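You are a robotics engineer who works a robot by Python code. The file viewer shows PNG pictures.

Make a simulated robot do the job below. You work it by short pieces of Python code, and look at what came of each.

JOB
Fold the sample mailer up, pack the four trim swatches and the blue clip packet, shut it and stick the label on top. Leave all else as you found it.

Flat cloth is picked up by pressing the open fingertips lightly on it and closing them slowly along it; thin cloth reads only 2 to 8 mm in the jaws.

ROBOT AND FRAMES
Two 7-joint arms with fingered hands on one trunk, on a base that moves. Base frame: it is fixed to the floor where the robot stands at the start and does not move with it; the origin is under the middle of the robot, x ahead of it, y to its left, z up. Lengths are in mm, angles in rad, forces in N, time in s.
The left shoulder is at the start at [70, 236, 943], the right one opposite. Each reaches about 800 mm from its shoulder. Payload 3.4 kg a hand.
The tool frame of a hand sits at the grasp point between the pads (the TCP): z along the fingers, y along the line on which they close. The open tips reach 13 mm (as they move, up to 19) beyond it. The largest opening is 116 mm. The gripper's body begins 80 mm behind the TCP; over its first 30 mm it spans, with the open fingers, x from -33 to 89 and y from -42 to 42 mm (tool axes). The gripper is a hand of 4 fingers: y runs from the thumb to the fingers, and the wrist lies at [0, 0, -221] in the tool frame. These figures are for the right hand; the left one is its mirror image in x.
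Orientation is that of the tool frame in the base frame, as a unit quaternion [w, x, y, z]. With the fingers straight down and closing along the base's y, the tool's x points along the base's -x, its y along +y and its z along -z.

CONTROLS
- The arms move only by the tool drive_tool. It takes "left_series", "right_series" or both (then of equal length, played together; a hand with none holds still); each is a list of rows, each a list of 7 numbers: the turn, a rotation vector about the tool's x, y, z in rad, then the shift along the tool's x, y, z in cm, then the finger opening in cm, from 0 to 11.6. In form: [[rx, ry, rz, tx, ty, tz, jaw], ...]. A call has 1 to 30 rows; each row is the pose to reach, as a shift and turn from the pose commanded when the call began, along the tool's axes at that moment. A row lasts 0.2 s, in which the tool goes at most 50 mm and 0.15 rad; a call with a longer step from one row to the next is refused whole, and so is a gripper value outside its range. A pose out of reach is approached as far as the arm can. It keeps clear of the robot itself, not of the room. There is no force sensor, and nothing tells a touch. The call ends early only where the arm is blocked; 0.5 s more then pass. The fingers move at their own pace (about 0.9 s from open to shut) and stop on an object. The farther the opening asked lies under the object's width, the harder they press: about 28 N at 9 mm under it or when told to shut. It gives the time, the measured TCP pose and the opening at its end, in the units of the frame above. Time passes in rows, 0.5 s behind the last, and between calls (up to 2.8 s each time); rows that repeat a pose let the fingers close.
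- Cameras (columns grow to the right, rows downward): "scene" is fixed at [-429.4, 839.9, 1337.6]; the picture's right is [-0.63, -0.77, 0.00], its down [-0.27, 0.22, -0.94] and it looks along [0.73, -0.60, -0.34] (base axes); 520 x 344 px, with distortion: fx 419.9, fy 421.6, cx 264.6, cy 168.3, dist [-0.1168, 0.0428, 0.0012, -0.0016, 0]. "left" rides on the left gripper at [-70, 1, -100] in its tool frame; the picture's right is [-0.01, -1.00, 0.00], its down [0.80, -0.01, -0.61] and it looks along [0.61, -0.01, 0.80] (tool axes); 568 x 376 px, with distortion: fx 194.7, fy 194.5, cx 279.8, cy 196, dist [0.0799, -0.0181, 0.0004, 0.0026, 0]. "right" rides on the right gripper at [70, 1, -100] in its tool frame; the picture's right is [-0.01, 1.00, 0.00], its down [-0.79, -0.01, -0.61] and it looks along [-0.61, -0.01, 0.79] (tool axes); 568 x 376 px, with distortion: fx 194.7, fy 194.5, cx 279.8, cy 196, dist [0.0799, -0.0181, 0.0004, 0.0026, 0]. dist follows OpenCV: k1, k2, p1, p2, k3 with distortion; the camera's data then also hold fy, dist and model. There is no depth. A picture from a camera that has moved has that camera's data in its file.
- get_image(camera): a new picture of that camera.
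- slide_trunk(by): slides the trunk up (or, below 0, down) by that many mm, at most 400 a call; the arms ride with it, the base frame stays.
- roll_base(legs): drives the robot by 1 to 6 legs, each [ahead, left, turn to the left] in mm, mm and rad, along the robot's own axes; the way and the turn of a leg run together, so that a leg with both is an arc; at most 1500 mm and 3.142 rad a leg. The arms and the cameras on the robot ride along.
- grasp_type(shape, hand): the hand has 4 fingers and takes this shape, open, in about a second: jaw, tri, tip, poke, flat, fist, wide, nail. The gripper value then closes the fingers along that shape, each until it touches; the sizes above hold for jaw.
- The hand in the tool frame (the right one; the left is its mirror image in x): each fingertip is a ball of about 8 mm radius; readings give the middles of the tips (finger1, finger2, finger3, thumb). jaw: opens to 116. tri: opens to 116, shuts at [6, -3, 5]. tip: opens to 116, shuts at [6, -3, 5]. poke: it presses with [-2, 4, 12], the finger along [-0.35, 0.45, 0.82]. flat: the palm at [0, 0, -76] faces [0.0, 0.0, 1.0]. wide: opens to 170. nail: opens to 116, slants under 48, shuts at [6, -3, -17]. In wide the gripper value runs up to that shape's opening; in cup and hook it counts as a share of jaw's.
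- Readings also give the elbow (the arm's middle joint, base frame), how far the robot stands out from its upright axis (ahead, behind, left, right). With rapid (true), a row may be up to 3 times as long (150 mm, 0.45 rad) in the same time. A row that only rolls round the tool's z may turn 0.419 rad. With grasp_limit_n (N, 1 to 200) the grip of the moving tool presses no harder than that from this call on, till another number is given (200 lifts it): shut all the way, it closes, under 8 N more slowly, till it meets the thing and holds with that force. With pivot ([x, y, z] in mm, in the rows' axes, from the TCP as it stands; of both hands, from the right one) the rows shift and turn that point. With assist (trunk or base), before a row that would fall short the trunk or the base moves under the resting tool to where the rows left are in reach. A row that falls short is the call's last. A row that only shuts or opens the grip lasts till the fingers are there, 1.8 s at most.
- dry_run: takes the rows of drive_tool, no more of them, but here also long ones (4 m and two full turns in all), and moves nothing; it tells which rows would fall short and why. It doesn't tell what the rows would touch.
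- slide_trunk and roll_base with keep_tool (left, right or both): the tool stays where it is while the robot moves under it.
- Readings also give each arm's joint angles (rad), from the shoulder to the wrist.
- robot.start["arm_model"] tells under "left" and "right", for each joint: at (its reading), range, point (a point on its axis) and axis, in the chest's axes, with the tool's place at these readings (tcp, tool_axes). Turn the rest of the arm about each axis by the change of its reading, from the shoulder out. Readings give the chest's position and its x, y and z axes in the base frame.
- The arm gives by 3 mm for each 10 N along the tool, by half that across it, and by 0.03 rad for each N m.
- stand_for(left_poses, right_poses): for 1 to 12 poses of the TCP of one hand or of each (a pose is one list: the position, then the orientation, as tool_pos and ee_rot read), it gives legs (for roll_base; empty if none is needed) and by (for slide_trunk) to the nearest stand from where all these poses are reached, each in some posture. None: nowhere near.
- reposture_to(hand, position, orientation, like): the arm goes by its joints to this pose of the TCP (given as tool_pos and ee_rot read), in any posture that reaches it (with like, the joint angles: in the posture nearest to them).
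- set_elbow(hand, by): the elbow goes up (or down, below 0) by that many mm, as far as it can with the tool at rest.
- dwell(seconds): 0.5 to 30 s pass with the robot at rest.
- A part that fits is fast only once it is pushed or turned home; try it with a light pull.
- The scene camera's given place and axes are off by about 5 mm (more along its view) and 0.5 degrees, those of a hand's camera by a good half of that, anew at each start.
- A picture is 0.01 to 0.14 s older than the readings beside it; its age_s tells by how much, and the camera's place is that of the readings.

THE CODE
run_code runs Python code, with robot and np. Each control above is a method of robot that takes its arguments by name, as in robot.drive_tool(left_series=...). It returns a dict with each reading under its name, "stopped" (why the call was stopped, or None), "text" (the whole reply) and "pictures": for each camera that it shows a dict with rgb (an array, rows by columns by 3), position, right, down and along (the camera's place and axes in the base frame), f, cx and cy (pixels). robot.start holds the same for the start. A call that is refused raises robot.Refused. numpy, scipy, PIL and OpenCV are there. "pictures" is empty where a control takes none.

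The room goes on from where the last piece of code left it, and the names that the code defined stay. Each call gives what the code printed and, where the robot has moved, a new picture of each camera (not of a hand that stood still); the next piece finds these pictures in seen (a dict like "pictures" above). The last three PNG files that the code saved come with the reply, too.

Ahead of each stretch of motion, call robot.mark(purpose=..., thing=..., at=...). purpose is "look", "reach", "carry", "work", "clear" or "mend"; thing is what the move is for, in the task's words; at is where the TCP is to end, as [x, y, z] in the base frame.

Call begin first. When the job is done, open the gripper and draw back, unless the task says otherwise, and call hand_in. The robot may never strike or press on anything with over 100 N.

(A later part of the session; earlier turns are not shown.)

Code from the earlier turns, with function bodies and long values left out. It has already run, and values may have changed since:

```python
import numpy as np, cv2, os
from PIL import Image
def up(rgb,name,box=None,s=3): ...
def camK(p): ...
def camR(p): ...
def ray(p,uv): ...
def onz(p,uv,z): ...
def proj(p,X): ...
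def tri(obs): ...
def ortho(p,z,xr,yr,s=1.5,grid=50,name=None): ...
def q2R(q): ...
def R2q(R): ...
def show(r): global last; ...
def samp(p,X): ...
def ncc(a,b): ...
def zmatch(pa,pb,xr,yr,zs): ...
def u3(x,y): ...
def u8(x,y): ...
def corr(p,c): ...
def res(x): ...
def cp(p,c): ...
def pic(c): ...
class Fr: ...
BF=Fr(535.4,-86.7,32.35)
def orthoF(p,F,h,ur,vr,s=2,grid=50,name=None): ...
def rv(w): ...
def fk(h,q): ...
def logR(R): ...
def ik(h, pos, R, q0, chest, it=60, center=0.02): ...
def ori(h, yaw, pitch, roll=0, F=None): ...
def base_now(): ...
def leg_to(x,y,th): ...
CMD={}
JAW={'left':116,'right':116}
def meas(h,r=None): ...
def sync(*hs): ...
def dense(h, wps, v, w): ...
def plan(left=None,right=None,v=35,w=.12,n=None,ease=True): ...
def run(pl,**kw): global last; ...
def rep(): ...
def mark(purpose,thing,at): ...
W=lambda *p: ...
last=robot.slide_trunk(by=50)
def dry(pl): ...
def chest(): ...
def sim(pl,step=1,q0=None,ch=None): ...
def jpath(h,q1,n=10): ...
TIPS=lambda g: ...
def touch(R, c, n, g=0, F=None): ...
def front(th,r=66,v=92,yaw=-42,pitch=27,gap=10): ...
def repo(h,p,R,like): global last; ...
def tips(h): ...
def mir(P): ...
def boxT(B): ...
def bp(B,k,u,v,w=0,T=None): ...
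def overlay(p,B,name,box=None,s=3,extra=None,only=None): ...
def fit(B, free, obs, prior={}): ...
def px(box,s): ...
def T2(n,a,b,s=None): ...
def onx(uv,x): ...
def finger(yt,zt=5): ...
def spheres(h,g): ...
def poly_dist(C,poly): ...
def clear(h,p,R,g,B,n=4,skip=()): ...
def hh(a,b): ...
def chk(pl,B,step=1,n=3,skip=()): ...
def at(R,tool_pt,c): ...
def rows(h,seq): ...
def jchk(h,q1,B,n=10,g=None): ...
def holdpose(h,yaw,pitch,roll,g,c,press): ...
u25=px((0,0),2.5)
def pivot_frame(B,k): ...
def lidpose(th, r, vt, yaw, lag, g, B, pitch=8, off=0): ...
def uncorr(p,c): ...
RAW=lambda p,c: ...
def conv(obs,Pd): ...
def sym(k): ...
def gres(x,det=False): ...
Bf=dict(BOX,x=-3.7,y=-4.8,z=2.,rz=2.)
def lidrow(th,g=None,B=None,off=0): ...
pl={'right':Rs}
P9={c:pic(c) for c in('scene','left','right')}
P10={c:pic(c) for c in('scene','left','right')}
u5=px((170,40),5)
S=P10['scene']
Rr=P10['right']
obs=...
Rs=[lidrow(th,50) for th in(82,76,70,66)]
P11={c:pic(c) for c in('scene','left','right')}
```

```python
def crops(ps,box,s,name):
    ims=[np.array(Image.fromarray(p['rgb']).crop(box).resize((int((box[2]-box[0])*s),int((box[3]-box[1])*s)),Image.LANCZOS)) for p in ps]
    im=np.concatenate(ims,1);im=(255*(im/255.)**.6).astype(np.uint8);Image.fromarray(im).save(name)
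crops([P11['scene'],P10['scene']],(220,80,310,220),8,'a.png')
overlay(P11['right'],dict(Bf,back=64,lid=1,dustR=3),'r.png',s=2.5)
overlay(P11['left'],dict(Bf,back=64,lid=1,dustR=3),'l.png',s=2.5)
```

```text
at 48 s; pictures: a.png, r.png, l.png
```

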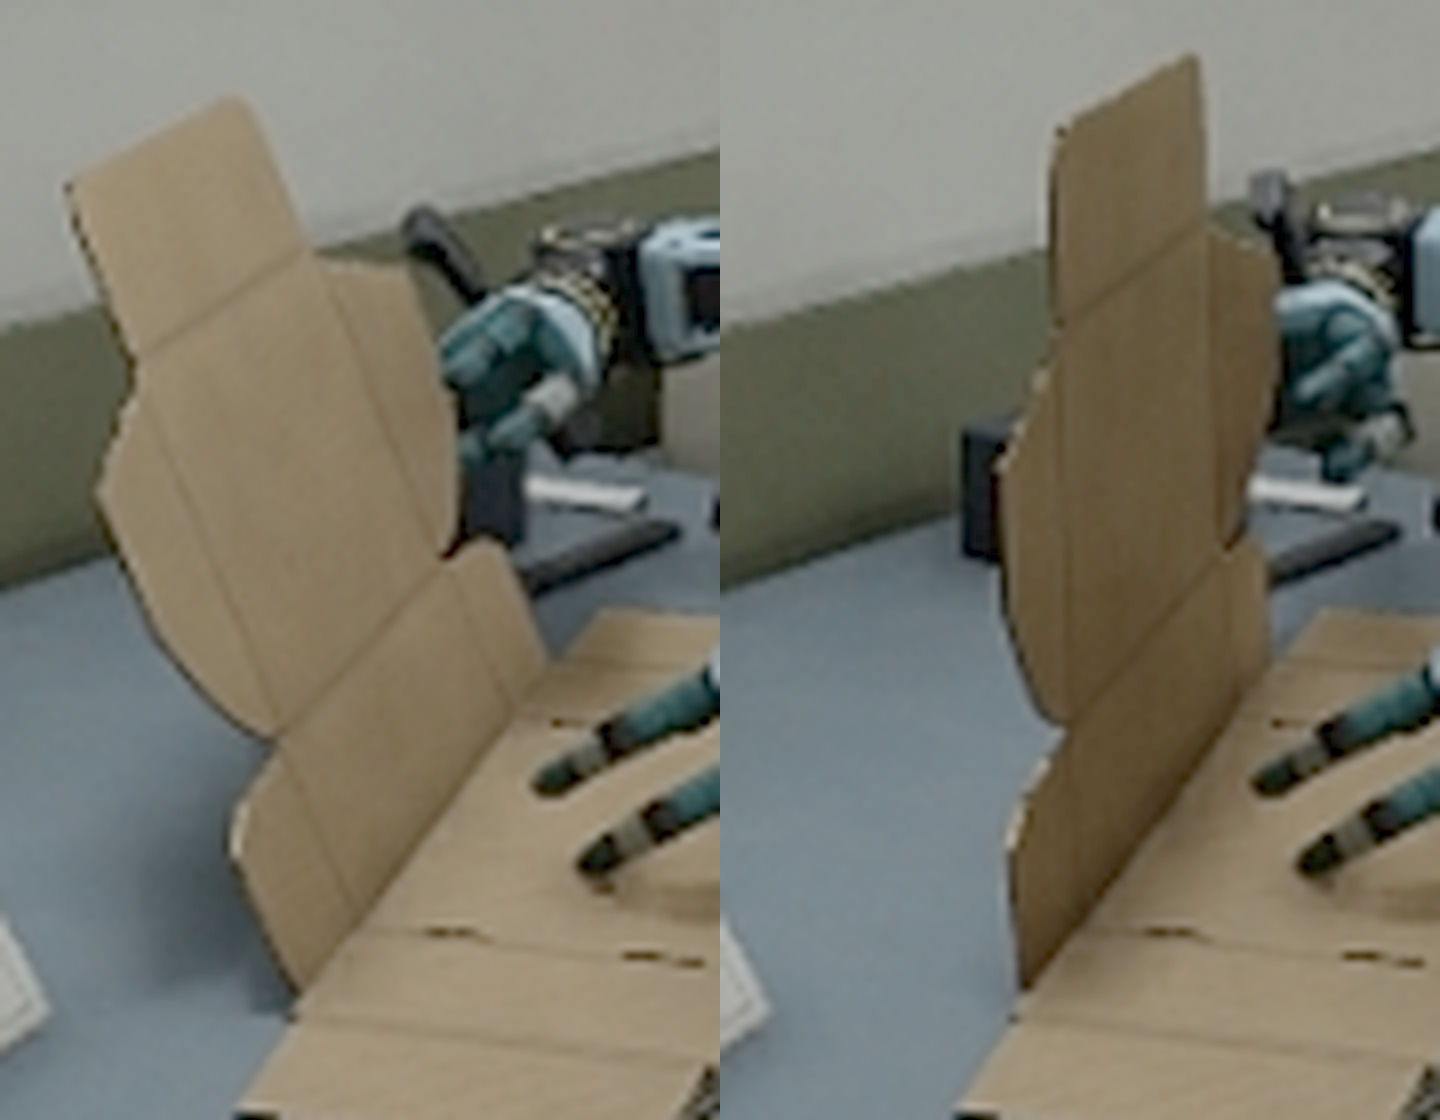

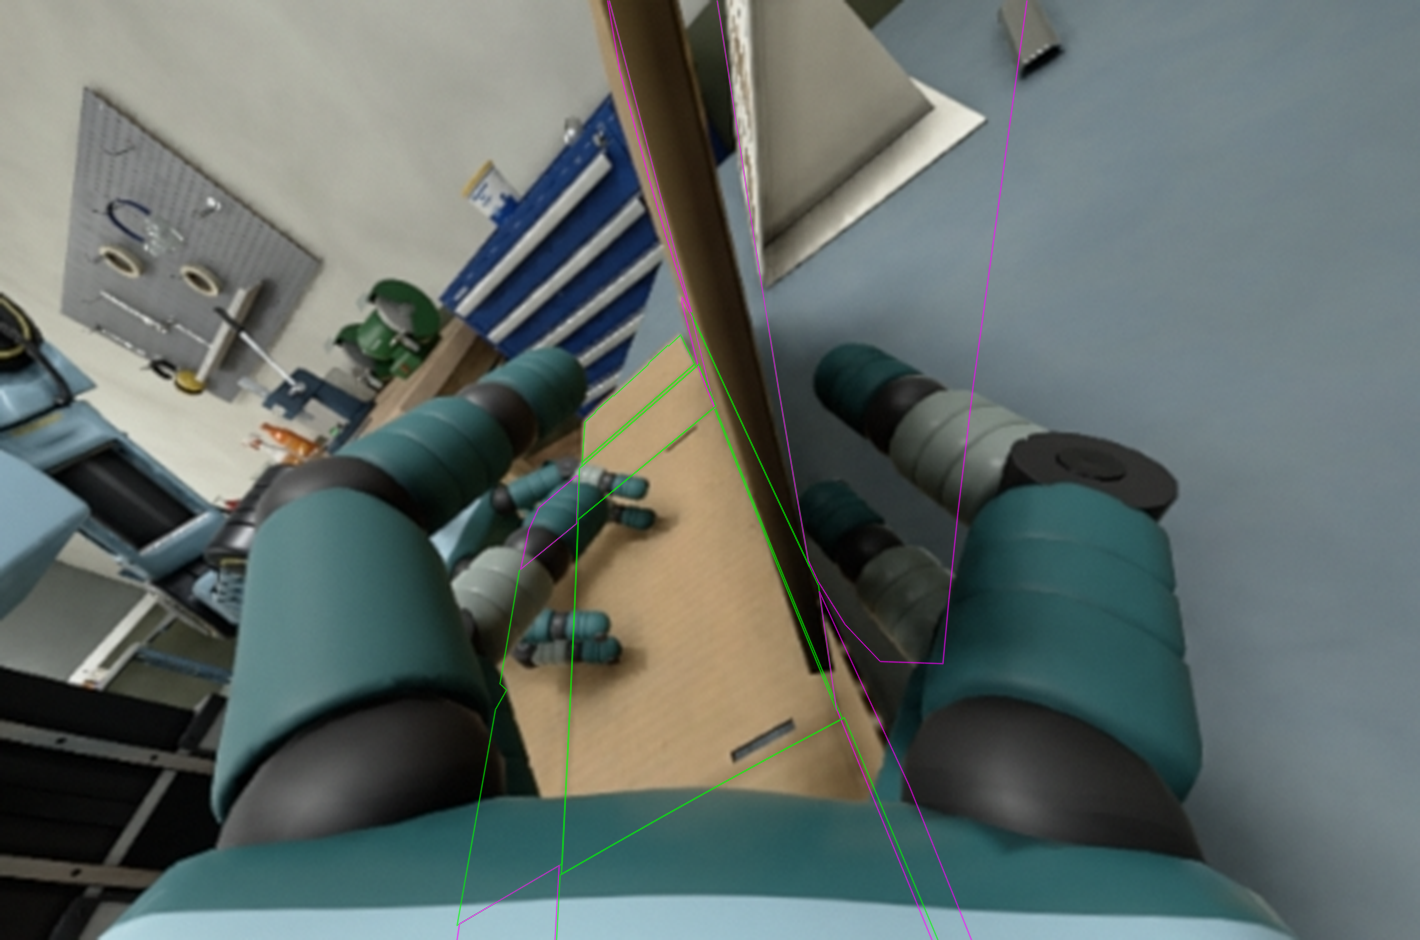

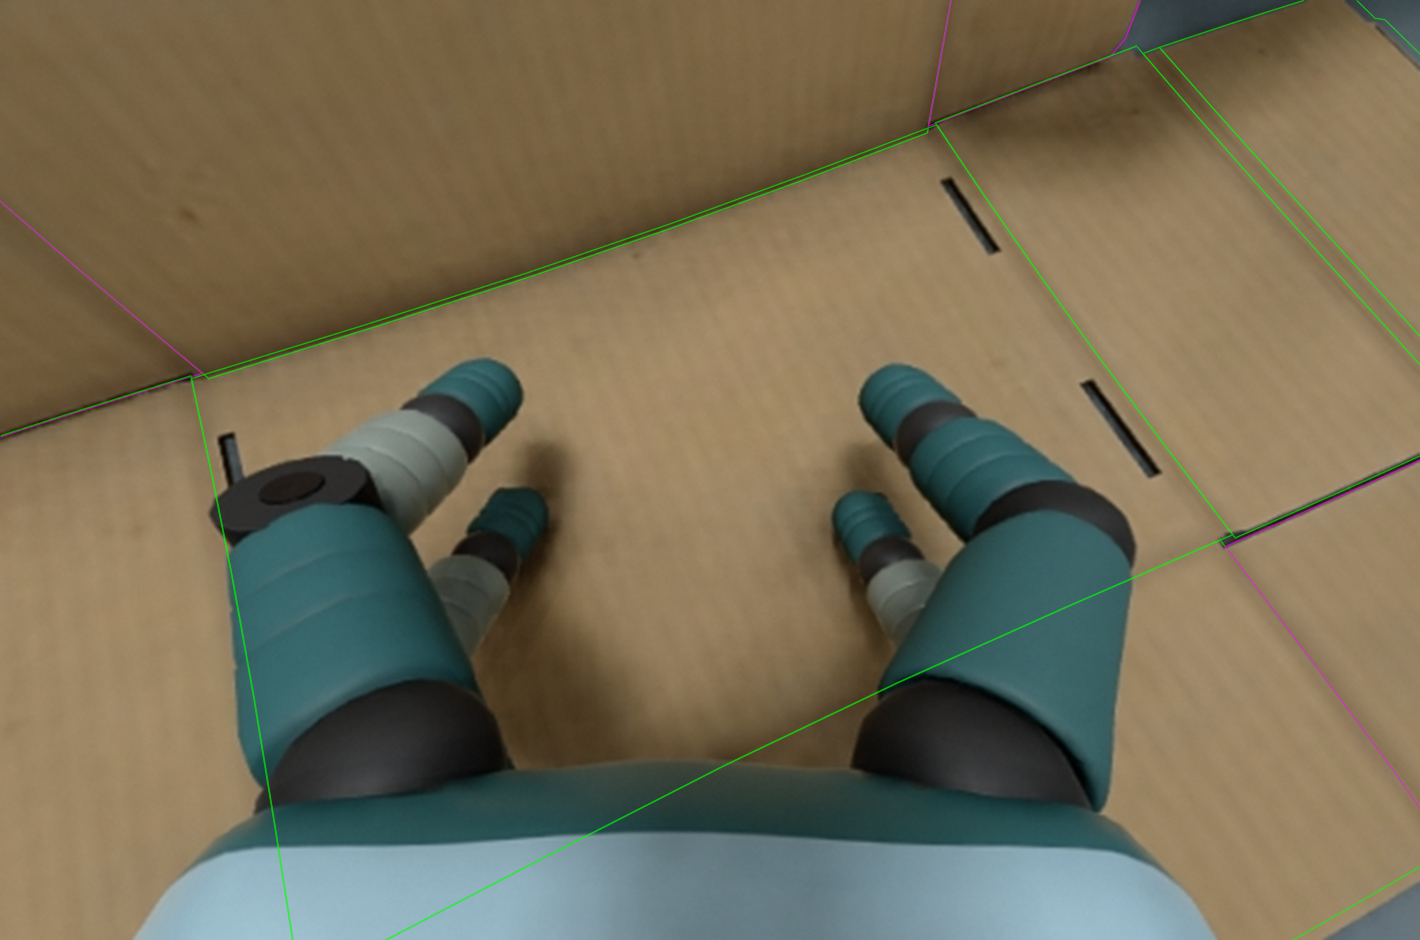

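```python
ua=px((220,80),8);ub=lambda x,y:ua(x-720,y)
S=P11['scene']
o11=[(S,('lid',324,119),ua(137,365)),(S,('lid',324,-119),ua(312,252)),(S,('tuck',399,110),ua(72,185)),(S,('tuck',399,-110),ua(238,95)),(S,('lid',165,119),ua(277,738)),(S,('lid',165,-119),ua(447,555)),(S,('dustL',293,194),ua(100,490)),(S,('eBL',146,205),ua(233,848)),(S,('dustR',293,-194),ua(407,265)),(S,('eBL',85,205),ua(303,990)),(S,('base',82,127),ua(360,912)),(S,('base',82,-127),ua(513,717))]
B11=fit(dict(Bf,back=64,lid=2),['back','lid','dustR','x','z'],o11,dict(x=3,z=3))
S=P10['scene']
o10=[(S,('lid',324,119),ub(1058,330)),(S,('lid',324,-119),ub(1207,228)),(S,('tuck',399,110),ub(1060,133)),(S,('tuck',399,-110),ub(1192,54)),(S,('lid',165,119),ub(1070,725)),(S,('lid',165,-119),ub(1225,548)),(S,('dustL',293,194),ub(1001,468)),(S,('eBL',146,205),ub(1011,850)),(S,('dustR',293,-194),ub(1275,255)),(S,('eBL',85,205),ub(1023,990)),(S,('base',82,127),ub(1080,912)),(S,('base',82,-127),ub(1233,717))]
B10=fit(dict(Bf,back=84,lid=2),['back','lid','dustR','x','z'],o10,dict(x=3,z=3))
print(clear('right',*meas('right'),50,B11,4))
# flap angle from the right camera's silhouette corner
for P_,uv,b,l in[(P9,(370,272),113,7),(P10,(505,233),B10['back'],B10['lid'])]:
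    fit(dict(Bf,back=b,lid=l,dustR=8),['dustR'],[(P_['right'],('dustR',236,-194),u25(*uv))],dict(dustR=10))
overlay(P11['right'],dict(B11,x=Bf['x'],z=2),'r.png',s=2.5)
```

```text
{'back': 64.2, 'lid': 3.3, 'dustR': 10.4, 'x': -3.4, 'z': 2.0} res [0.5 1.1 0.5 0.8 0.9 1.  0.6 0.7 0.1 0.6 1.2 0.2]
{'back': 85.2, 'lid': 2.5, 'dustR': 9.4, 'x': -2.8, 'z': 1.0} res [0.3 1.8 0.6 0.9 0.3 0.9 0.8 0.2 0.7 1.  1.4 0.1]
[(-2, 'dustR', 'tipb+'), (1, 'lid', 'tipb+'), (19, 'back', 'tipb+'), (22, 'eBR', 'knub+')]
{'dustR': 105.1} res [66.4]
{'dustR': 112.3} res [55.5]
at 48 s; pictures: r.png
```

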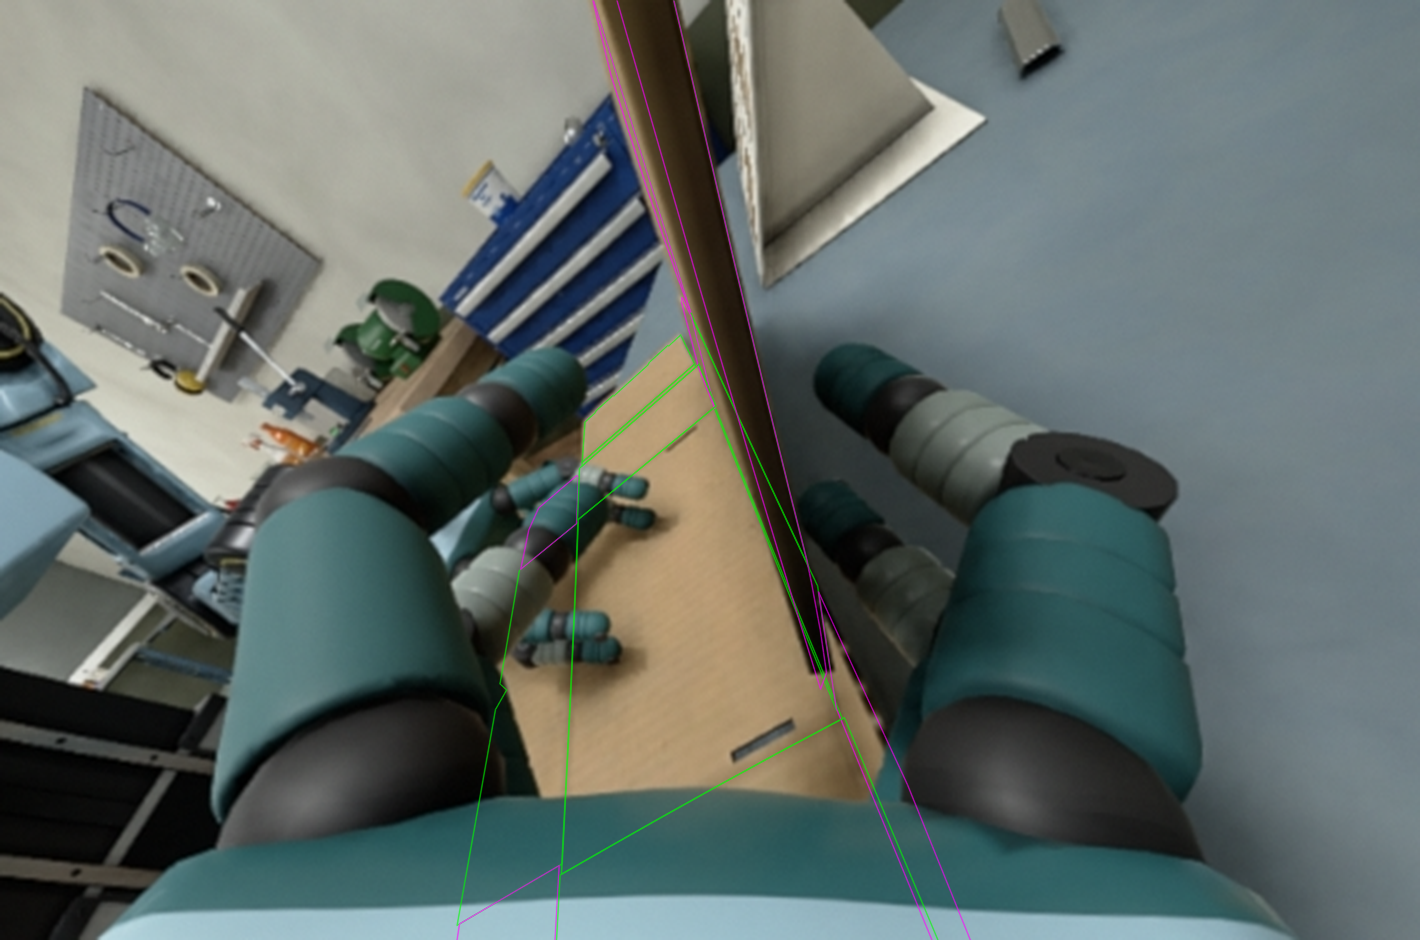

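```python
Rs=[lidrow(th,50) for th in(62,57,53)]
mark('work','sample mailer back wall and lid',Rs[-1][0]);run({'right':Rs})
P12={c:pic(c) for c in('scene','left','right')}
overlay(P12['right'],dict(Bf,back=56,lid=3,dustR=10),'r.png',s=2.5);overlay(P12['scene'],dict(Bf,back=56,lid=3,dustR=10),'s.png',(170,40,400,250),5)
```

```text
t 48.7
left F [-15.5   1.7  27. ] err [-0.7 -0.4  7.6] rot [-0.002 -0.01   0.006] gap 79.8 q [-0.4  -0.11 -0.54  2.   -0.36 -0.78  1.66] elb [-448.  206.  153.]
right F [ 150.4 -125.3  120.7] err [-0.3  0.9 -0.1] rot [0.005 0.008 0.   ] gap 50.6 q [ 0.68  0.34 -0.29  0.74  1.94 -1.42  0.74] elb [-186. -309.  228.]
at 49 s; pictures: scene, right, r.png, s.png
```

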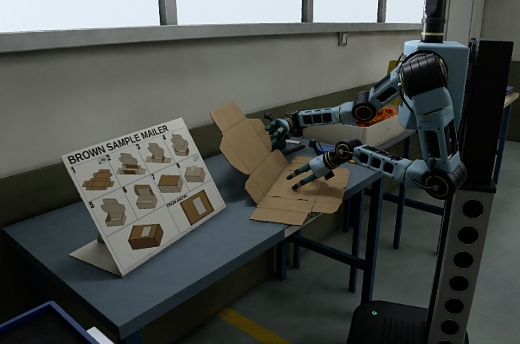

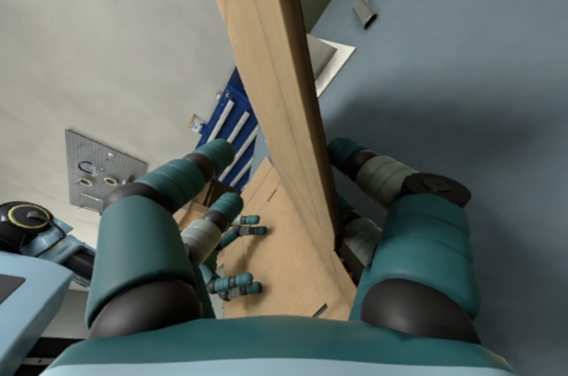

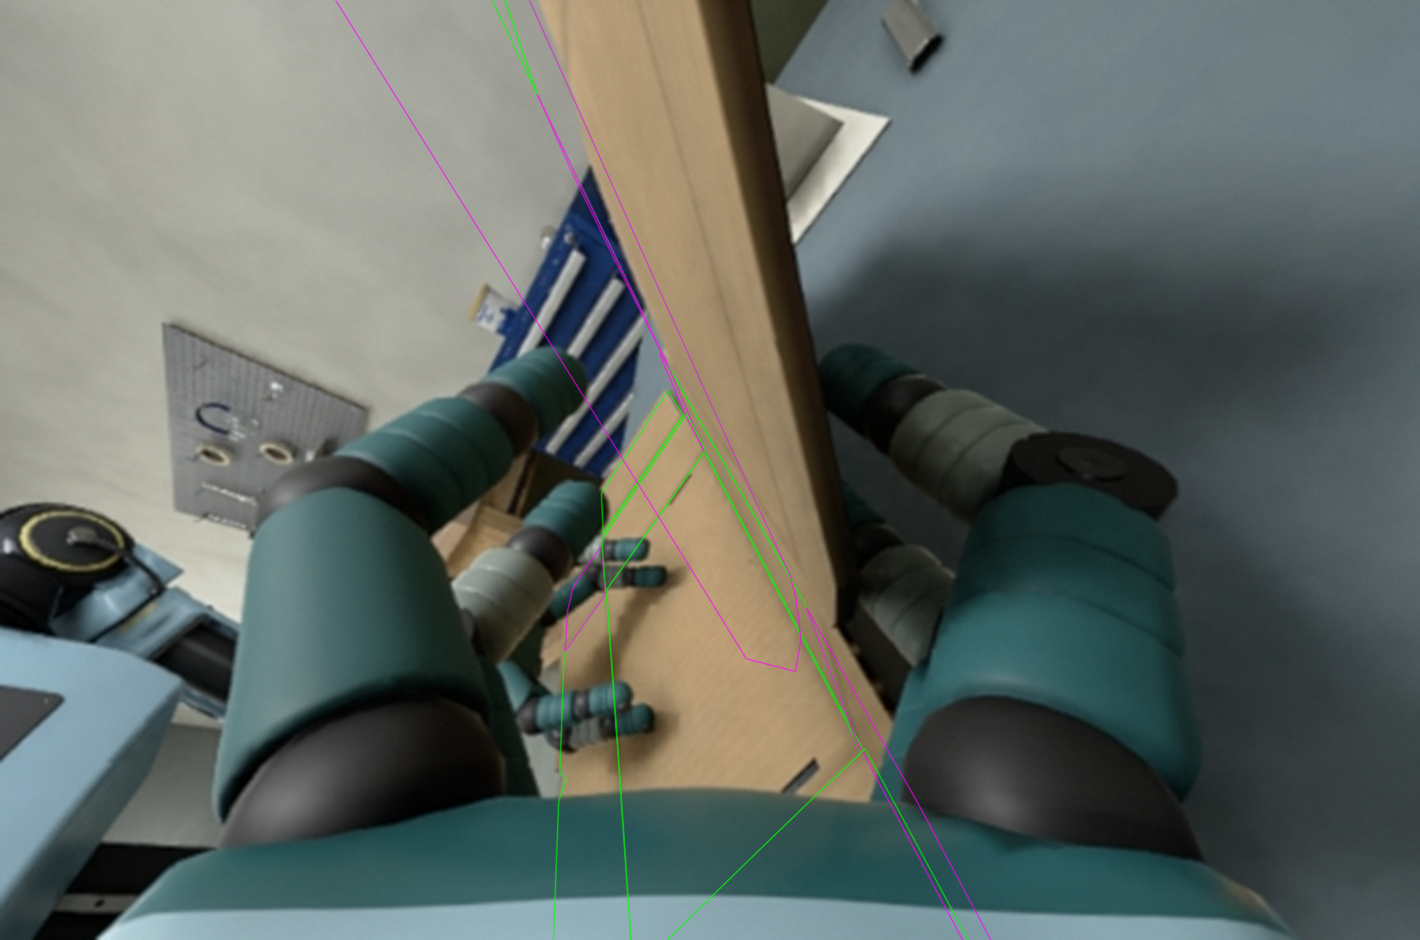

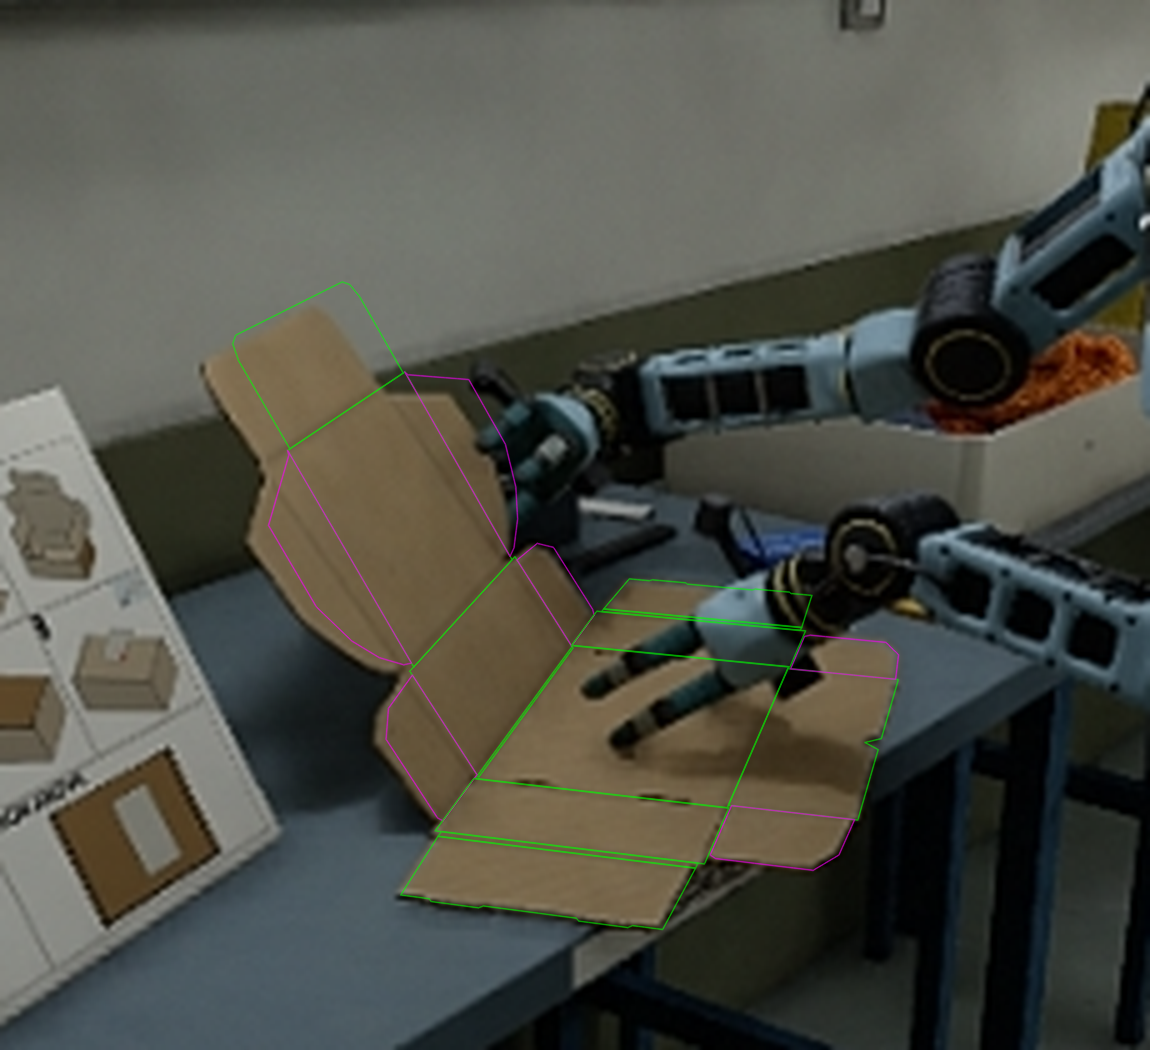

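```python
pH2,RH2=holdpose('left',-88,50,0,110,(2,250),10);pH2u,_=holdpose('left',-88,50,0,110,(2,250),-25)
Bn=dict(Bf,back=50,lid=3,dustR=10)
plL=plan(left=[(CMD['left'][0]+[0,0,32],CMD['left'][1],80,14),(W(-15,140,75),ori('left',-55,44),110),(pH2u,RH2,110),(pH2,RH2,110,10)],v=35)
chk(plL,Bn,2,2);dry(plL)
def deep(th,r,vt,pit,g,B=None,lid=0):
    B=B or Bf;b=dict(B,back=th,lid=0);Rk,tk=boxT(b)['back'];e,vv,n=Rk[:,0],Rk[:,1],Rk[:,2]   # radial, along hinge, inner normal
    a=np.radians(pit);z=vv*np.cos(a)+n*np.sin(a);x=e;R=BF.R@np.c_[x,np.cross(z,x),z]
    c=Rk@np.array([82+r,vt,-2.6-8])+tk
    return at(R,(0,g/2+8,5),c)+(g,)
KEY=[(90,128,-120,2,70),(100,126,-118,8,90),(110,122,-116,20,110),(120,112,-114,34,116),(130,98,-112,48,116),(140,84,-110,62,116),(150,72,-108,74,116),(160,66,-108,84,116),(170,62,-108,92,116)]
q=last['right_joint angles']
for k in KEY:
    p,R,g=deep(*k);q,e,a,Pj=ik('right',p,R,q,chest())
    print(k[0],BF.l(p).round(),clear('right',p,R,g,dict(Bf,back=k[0],lid=3,dustR=10),5),q.round(1),round(e),clear('left',pH2,RH2,110,dict(Bf,back=k[0],lid=3),1,skip=('inL','table','topL','sideL')))
```

```text
l 0 [-15.   2.  28.] [(-1, 'base', 'tipb+'), (2, 'table', 'tipb+')] hands 162
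l 2 [-15.   2.  52.] [(24, 'base', 'tipb-'), (27, 'table', 'tipb-')] hands 151
l 4 [-16.  44.  66.] [(38, 'base', 'tipb-'), (40, 'table', 'tipb-')] hands 178
l 6 [-16. 115.  74.] [(46, 'base', 'tipb-'), (47, 'sideL', 'tipb+')] hands 233
l 8 [-11. 168.  73.] [(46, 'sideL', 'tipb-'), (47, 'topL', 'tipb+')] hands 284
l 10 [ -2. 217.  64.] [(37, 'inL', 'tipb-'), (37, 'sideL', 'tipb-')] hands 323
l 12 [  2. 239.  51.] [(25, 'inL', 'tipb+'), (27, 'table', 'tipb+')] hands 332
l 14 [  2. 239.  33.] [(7, 'inL', 'tipb+'), (9, 'table', 'tipb+')] hands 336
l 16 [  2. 239.  16.] [(-8, 'inL', 'tipb+'), (-7, 'table', 'tipb+')] hands 341
rows 17 every row is in reach
90 [  49. -130.  129.] [(1, 'dustR', 'tipb+'), (1, 'lid', 'tipb+'), (20, 'back', 'tipb+'), (23, 'eBR', 'prob+'), (39, 'label', 'wrist')] [ 0.5  0.4 -0.3  1.   2.1 -1.7 -0.2] 0 [(13, 'eBL', 'tipc+')]
100 [  19. -134.  117.] [(1, 'dustR', 'tipb+'), (1, 'lid', 'tipb+'), (18, 'back', 'tipb+'), (20, 'eBR', 'prob+'), (41, 'label', 'wrist')] [ 0.5  0.5 -0.4  1.   2.1 -1.7 -0.4] 0 [(12, 'eBL', 'tipc+')]
110 [  -4. -147.   99.] [(1, 'lid', 'tipb+'), (2, 'dustR', 'tipb+'), (14, 'back', 'tipb+'), (18, 'eBR', 'disb+'), (28, 'label', 'wrist')] [ 0.6  0.5 -0.6  0.9  2.2 -1.8 -0.7] 0 [(13, 'eBL', 'tipc+')]
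120 [  -9. -160.   76.] [(1, 'lid', 'tipb+'), (2, 'dustR', 'tipb+'), (6, 'back', 'tipb+'), (11, 'eBR', 'disb+'), (21, 'sideR', 'tipb-')] [ 0.8  0.5 -1.   0.7  2.1 -1.9 -0.9] 0 [(13, 'eBL', 'tipc+')]
130 [  -3. -169.   56.] [(0, 'back', 'tipb+'), (0, 'sideR', 'tipb-'), (1, 'lid', 'tipb+'), (1, 'topR', 'tipb-'), (3, 'table', 'tipb-')] [ 1.   0.5 -1.2  0.6  2.  -1.9 -1.2] 0 [(15, 'eBL', 'tipc+')]
140 [   9. -175.   41.] [(-8, 'inR', 'tipb-'), (-6, 'table', 'tipb-'), (-2, 'topR', 'tipb-'), (0, 'back', 'tipb+'), (1, 'lid', 'tipc+')] [ 1.1  0.5 -1.4  0.7  1.9 -1.8 -1.2] 0 [(17, 'eBL', 'tipc+')]
150 [  20. -177.   33.] [(-6, 'inR', 'tipb-'), (-4, 'table', 'tipb-'), (0, 'back', 'tipb+'), (0, 'lid', 'tipc+'), (6, 'dustR', 'tipc+')] [ 1.1  0.5 -1.5  1.   1.8 -1.6 -1.1] 0 [(19, 'eBL', 'tipc+')]
160 [  25. -178.   30.] [(0, 'back', 'tipb+'), (0, 'lid', 'tipc+'), (3, 'inR', 'tipb-'), (5, 'table', 'tipb-'), (6, 'dustR', 'tipc+')] [ 1.2  0.6 -1.5  1.2  1.6 -1.5 -1. ] 0 [(20, 'eBL', 'tipc+')]
170 [  26. -178.   28.] [(0, 'back', 'tipb+'), (0, 'lid', 'tipc+'), (6, 'dustR', 'tipc+'), (7, 'base', 'tipb+'), (10, 'table', 'tipb+')] [ 1.2  0.6 -1.6  1.4  1.4 -1.5 -0.8] 0 [(22, 'eBL', 'tipc+')]
at 49 s; pictures: scene
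```

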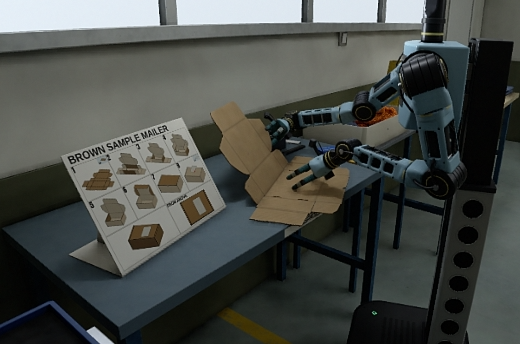

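```python
def deep(th,r,vt,pit,gam,g,B=None):
    B=B or Bf;b=dict(B,back=th,lid=0);Rk,tk=boxT(b)['back'];e,vv,n=Rk[:,0],Rk[:,1],Rk[:,2]
    a=np.radians(pit);z0=vv*np.cos(a)+n*np.sin(a);c_,s_=np.cos(np.radians(gam)),np.sin(np.radians(gam));z=z0*c_-e*s_;x=e*c_+z0*s_;Rl=np.c_[x,np.cross(z,x),z]
    T=np.array([[19,g/2+8,5],[-19,g/2+8,5]])@Rl.T;m=T.mean(0);m=m+n*((T@n).max()-m@n)
    return BF.w(Rk@np.array([82+r,vt,-2.6-8])+tk-m),BF.R@Rl,g
KEY=np.array([(96,128,-118,5,10,84),(103,128,-116,12,12,104),(110,128,-114,25,15,116),(120,126,-110,44,20,116),(130,116,-108,62,24,116),(140,98,-106,76,24,116),(150,78,-106,86,18,116),(160,64,-106,92,10,116),(170,60,-106,95,3,116),(176,60,-106,96,0,116)],float)
def deepat(th): return deep(th,*[np.interp(th,KEY[:,0],KEY[:,i]) for i in range(1,6)])
q=last['right_joint angles']
for th in range(96,177,5):
    p,R,g=deepat(th);q,e,a,Pj=ik('right',p,R,q,chest())
    print(th,BF.l(p).round(),clear('right',p,R,g,dict(Bf,back=th,lid=2,dustR=10),5),q.round(1),round(e))
```

```text
96 [  30. -131.  125.] [(2, 'dustR', 'tipb+'), (2, 'lid', 'tipb+'), (21, 'back', 'tipb+'), (24, 'eBR', 'tipb+'), (73, 'label', 'wrist')] [ 0.4  0.5 -0.4  1.2  2.  -1.6 -0.2] 0
101 [  14. -136.  119.] [(2, 'dustR', 'tipb+'), (2, 'lid', 'tipc+'), (21, 'back', 'tipb+'), (24, 'eBR', 'tipb+'), (77, 'label', 'wrist')] [ 0.4  0.6 -0.4  1.2  2.  -1.6 -0.3] 0
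106 [   2. -143.  112.] [(2, 'lid', 'tipc+'), (4, 'dustR', 'tipb+'), (21, 'back', 'tipb+'), (25, 'eBR', 'tipb+'), (66, 'sideR', 'tipb-')] [ 0.5  0.7 -0.6  1.2  2.1 -1.6 -0.4] 0
111 [  -5. -153.  105.] [(2, 'lid', 'tipc+'), (5, 'dustR', 'disc+'), (22, 'back', 'tipb+'), (26, 'eBR', 'tipb+'), (56, 'sideR', 'tipb-')] [ 0.7  0.7 -0.8  1.2  2.1 -1.6 -0.5] 0
116 [  -6. -160.  100.] [(2, 'lid', 'tipc+'), (7, 'dustR', 'disc+'), (23, 'back', 'tipb+'), (27, 'eBR', 'tipb+'), (49, 'sideR', 'tipb-')] [ 0.8  0.8 -0.9  1.2  2.1 -1.6 -0.6] 0
121 [  -6. -165.   95.] [(2, 'lid', 'tipc+'), (9, 'dustR', 'disc+'), (23, 'back', 'tipb+'), (27, 'eBR', 'tipb+'), (45, 'sideR', 'tipb-')] [ 0.9  0.8 -1.1  1.3  2.  -1.6 -0.7] 0
126 [  -3. -170.   88.] [(2, 'lid', 'tipc+'), (10, 'dustR', 'tipc+'), (20, 'back', 'tipb+'), (26, 'eBR', 'tipb+'), (41, 'inR', 'tipb-')] [ 1.   0.8 -1.2  1.3  1.9 -1.6 -0.8] 0
131 [   1. -174.   82.] [(2, 'lid', 'tipc+'), (10, 'dustR', 'tipc+'), (18, 'back', 'tipb+'), (24, 'eBR', 'tipb+'), (40, 'inR', 'tipb-')] [ 1.1  0.8 -1.3  1.4  1.8 -1.5 -0.8] 0
136 [   6. -175.   74.] [(1, 'lid', 'tipc+'), (10, 'dustR', 'tipc+'), (15, 'back', 'tipb+'), (22, 'eBR', 'tipb+'), (37, 'inR', 'tipb-')] [ 1.2  0.8 -1.4  1.5  1.7 -1.5 -0.8] 0
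141 [  12. -176.   67.] [(1, 'lid', 'tipc+'), (9, 'dustR', 'tipc+'), (15, 'back', 'tipb+'), (22, 'eBR', 'tipb+'), (36, 'inR', 'tipb-')] [ 1.2  0.8 -1.5  1.5  1.6 -1.5 -0.8] 0
146 [  18. -176.   59.] [(1, 'lid', 'tipc+'), (9, 'dustR', 'tipc+'), (13, 'back', 'tipb+'), (21, 'eBR', 'tipb+'), (32, 'inR', 'tipb-')] [ 1.2  0.7 -1.5  1.5  1.6 -1.5 -0.8] 0
151 [  24. -176.   52.] [(0, 'lid', 'tipc+'), (7, 'back', 'tipc+'), (8, 'dustR', 'tipc+'), (20, 'eBR', 'tipc+'), (30, 'inR', 'tipb-')] [ 1.2  0.7 -1.5  1.5  1.5 -1.5 -0.8] 0
156 [  27. -176.   46.] [(0, 'lid', 'tipc+'), (2, 'back', 'tipc+'), (8, 'dustR', 'tipc+'), (16, 'eBR', 'tipc+'), (27, 'inR', 'tipb-')] [ 1.2  0.7 -1.6  1.5  1.5 -1.5 -0.8] 0
161 [  30. -175.   41.] [(0, 'back', 'tipc+'), (0, 'lid', 'tipc+'), (8, 'dustR', 'tipc+'), (15, 'eBR', 'tipc+'), (20, 'base', 'tipb+')] [ 1.2  0.6 -1.6  1.5  1.4 -1.5 -0.8] 0
166 [  29. -175.   36.] [(0, 'back', 'tipc+'), (0, 'lid', 'tipc+'), (8, 'dustR', 'tipc+'), (14, 'base', 'tipb+'), (14, 'eBR', 'tipc+')] [ 1.2  0.6 -1.6  1.5  1.4 -1.5 -0.8] 0
171 [  28. -175.   31.] [(0, 'back', 'tipc+'), (1, 'lid', 'tipc+'), (8, 'base', 'tipb+'), (9, 'dustR', 'tipc+'), (10, 'table', 'tipb+')] [ 1.2  0.6 -1.6  1.5  1.3 -1.5 -0.7] 0
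176 [  26. -175.   26.] [(0, 'back', 'tipc+'), (1, 'lid', 'tipc+'), (3, 'base', 'tipb+'), (5, 'table', 'tipb+'), (9, 'dustR', 'tipc+')] [ 1.2  0.7 -1.6  1.6  1.3 -1.4 -0.7] 0
at 49 s; pictures: none, as the robot has not moved
```

```python
mark('reach','sample mailer left side panel, to hold it down',pH2);run(plL)
def stepjaw(seq,g0):
    out=[];g=g0
    for p,R,j in seq:
        if abs(j-g)>=3.5: g=j
        out.append((p,R,g))
    return out
wp=[lidrow(t,50) for t in(60,70)]+[lidrow(80,60),lidrow(88,72)]+[deepat(t) for t in range(96,151,6)]
pl=plan(right=wp,v=22,w=.135)
# jaw in step with the path
def jaw_interp(h,pl,wp):
    Pw=np.array([CMD[h][0]]+[k[0] for k in wp]);Jw=[JAW[h]]+[k[2] for k in wp];s=[]
    for p,R,j in pl[h]:
        best=None
        for i in range(len(Pw)-1):
            d=Pw[i+1]-Pw[i];t=np.clip((p-Pw[i])@d/(d@d+1e-9),0,1);e=np.linalg.norm(Pw[i]+t*d-p)
            if best is None or e<best[0]: best=(e,Jw[i]+t*(Jw[i+1]-Jw[i]))
        s.append((p,R,round(best[1],1)))
    s=stepjaw(s,JAW[h]);jf=wp[-1][2]
    if abs(s[-1][2]-jf)<3.5 and s[-1][2]!=JAW[h]:
        k=s[-1][2];s=[(p,R,jf if (j==k and i>len(s)/3) else j) for i,(p,R,j) in enumerate(s)]
    pl[h]=s
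jaw_interp('right',pl,wp);print([j for p,R,j in pl['right']])
if dry(pl):
    mark('work','sample mailer back wall crease',wp[-1][0]);run(pl)
    P13={c:pic(c) for c in('scene','left','right')}
    overlay(P13['left'],dict(Bf,back=148,lid=4,dustR=10),'l.png',s=2.5);overlay(P13['scene'],dict(Bf,back=148,lid=4,dustR=10),'s.png',(170,40,400,250),5)
```

```text
t 52.7
left F [  3.3 238.1  22.6] err [ 0.9 -0.6  6.3] rot [ 0.003  0.015 -0.   ] gap 109.3 q [ 0.18  0.72 -0.25  1.58  1.41 -1.45  0.2 ] elb [-304.  421.  207.]
right F [ 150.6 -125.7  120.2] err [-0.1  0.6 -0.6] rot [ 0.005  0.008 -0.003] gap 50.6 q [ 0.68  0.34 -0.29  0.75  1.94 -1.42  0.75] elb [-186. -307.  226.]
[50, 50, 50, np.float64(53.8), np.float64(59.9), np.float64(69.1), np.float64(74.9), np.float64(79.0), np.float64(83.7), np.float64(98.3), np.float64(106.9), np.float64(116.0), np.float64(116.0), np.float64(116.0), np.float64(116.0), np.float64(116.0), np.float64(116.0), np.float64(116.0), np.float64(116.0), np.float64(116.0), np.float64(116.0), np.float64(116.0), np.float64(116.0)]
rows 23 every row is in reach
t 58.0
left F [  2.5 237.5  22.5] err [ 0.1 -1.1  6.2] rot [ 0.005  0.014 -0.005] gap 110.0 q [ 0.18  0.71 -0.25  1.58  1.41 -1.45  0.2 ] elb [-302.  422.  211.]
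right F [  21.8 -176.    59.4] err [-1.2  0.2  5.7] rot [0.029 0.008 0.009] gap 115.7 q [ 0.83  0.6  -0.92  1.48  1.17 -1.78 -0.9 ] elb [-185. -359.  263.]
at 59 s; pictures: scene, right, left, l.png, s.png
```

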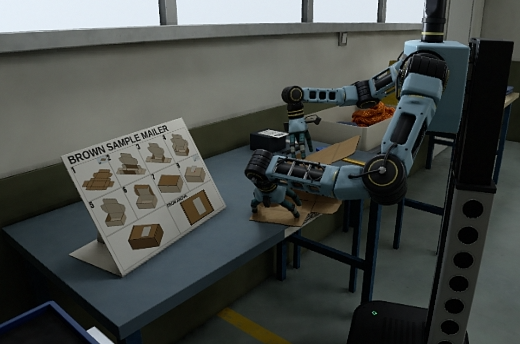

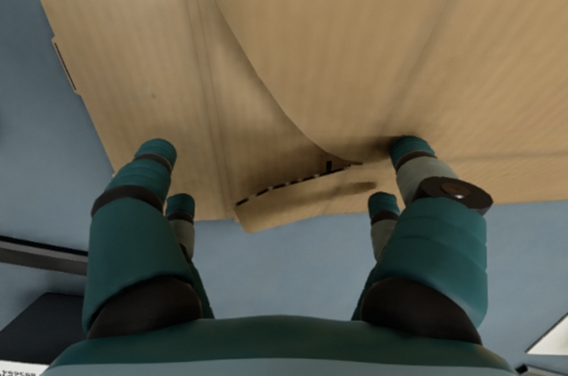

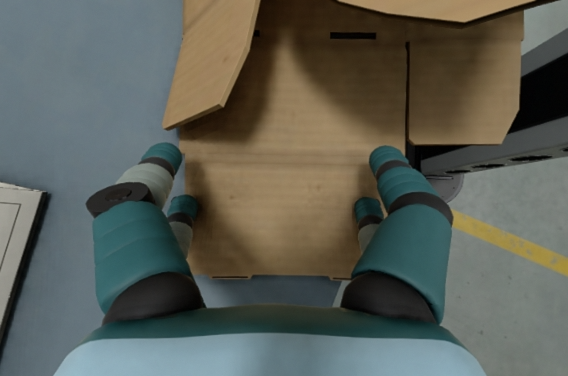

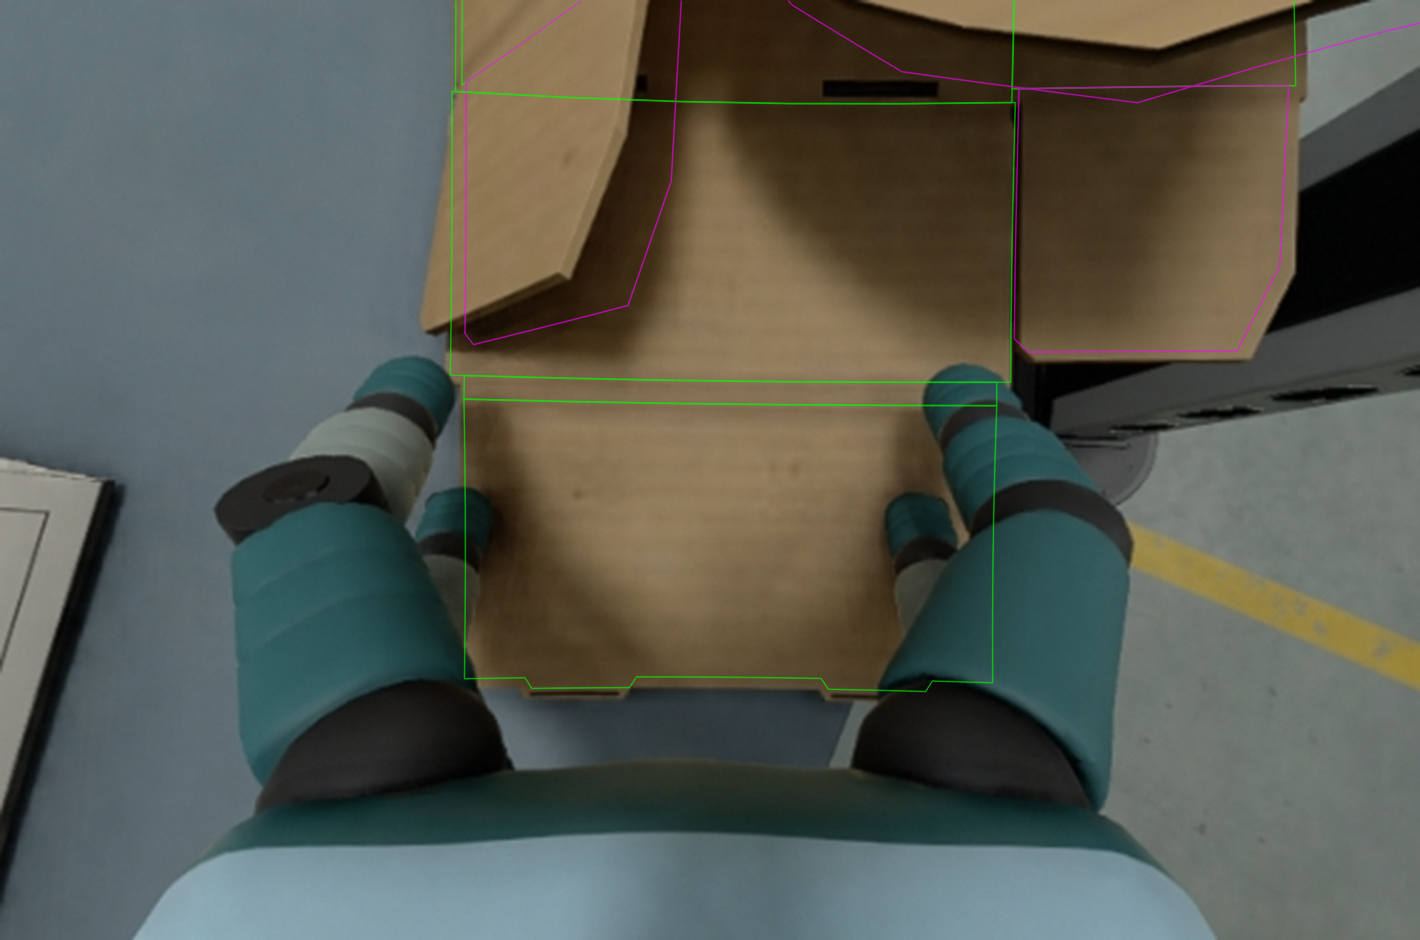

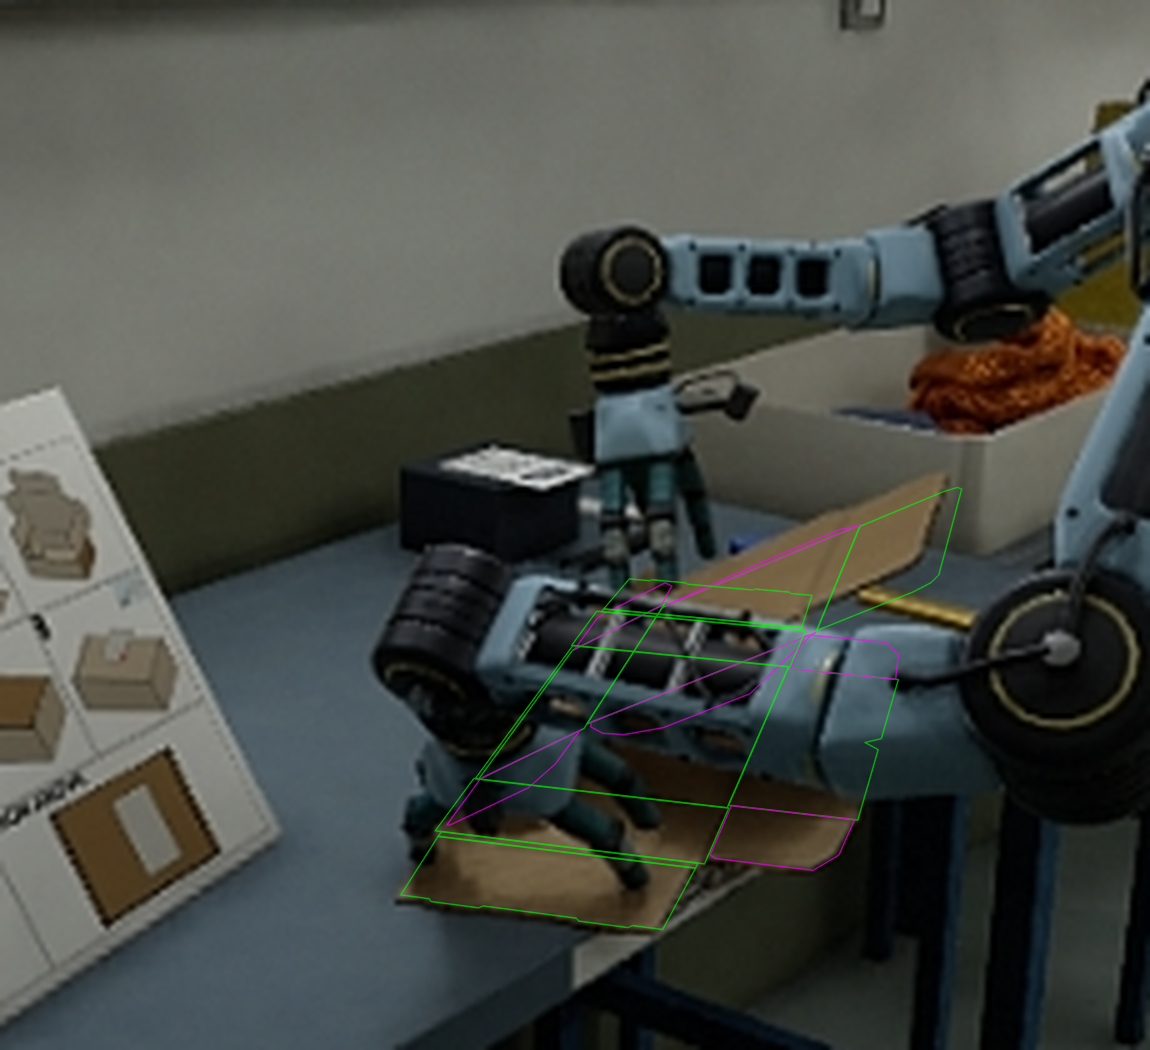

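```python
up(P13['right']['rgb'],'r.png',(150,60,500,260),4.2)
Ll=P13['left'];S=P13['scene']
o=[(Ll,('base',-27,124.5),u25(823,89)),(Ll,('base',-60,124.5),u25(938,89)),(Ll,('eFL',-146,205),u25(1251,359)),(Ll,('inL',76,302),u25(476,687)),(Ll,('eBL',146,205),u25(562,273)),(Ll,('eBL',158,180),u25(620,136)),(Ll,('eBL',88,205),u25(430,333)),(Ll,('dustL',236,194),u25(1157,48)),(S,('tuck',399,-110),u5(945,476)),(S,('tuck',399,110),u5(922,557))]
B13=fit(dict(Bf,back=140,lid=6,eBL=-10),['x','y','rz','back','lid','eBL'],o)
overlay(Ll,B13,'l.png',s=2.5);print(tips('right'),clear('right',*meas('right'),116,B13))
```

```text
{'x': -4.2, 'y': -3.0, 'rz': 2.2, 'back': 140.9, 'lid': 9.6, 'eBL': -8.9} res [1.7 1.1 4.3 3.2 1.  0.9 0.8 2.  1.6 0.6]
[[   2.5 -104.5   68.2]
 [  39.4 -109.1   56.9]
 [  40.2 -242.    44.6]
 [   2.6 -241.6   53.2]] [(-7, 'lid', 'tipc+'), (4, 'dustR', 'tipc+'), (7, 'back', 'tipb+'), (16, 'eBR', 'tipb+')]
at 59 s; pictures: r.png, l.png
```

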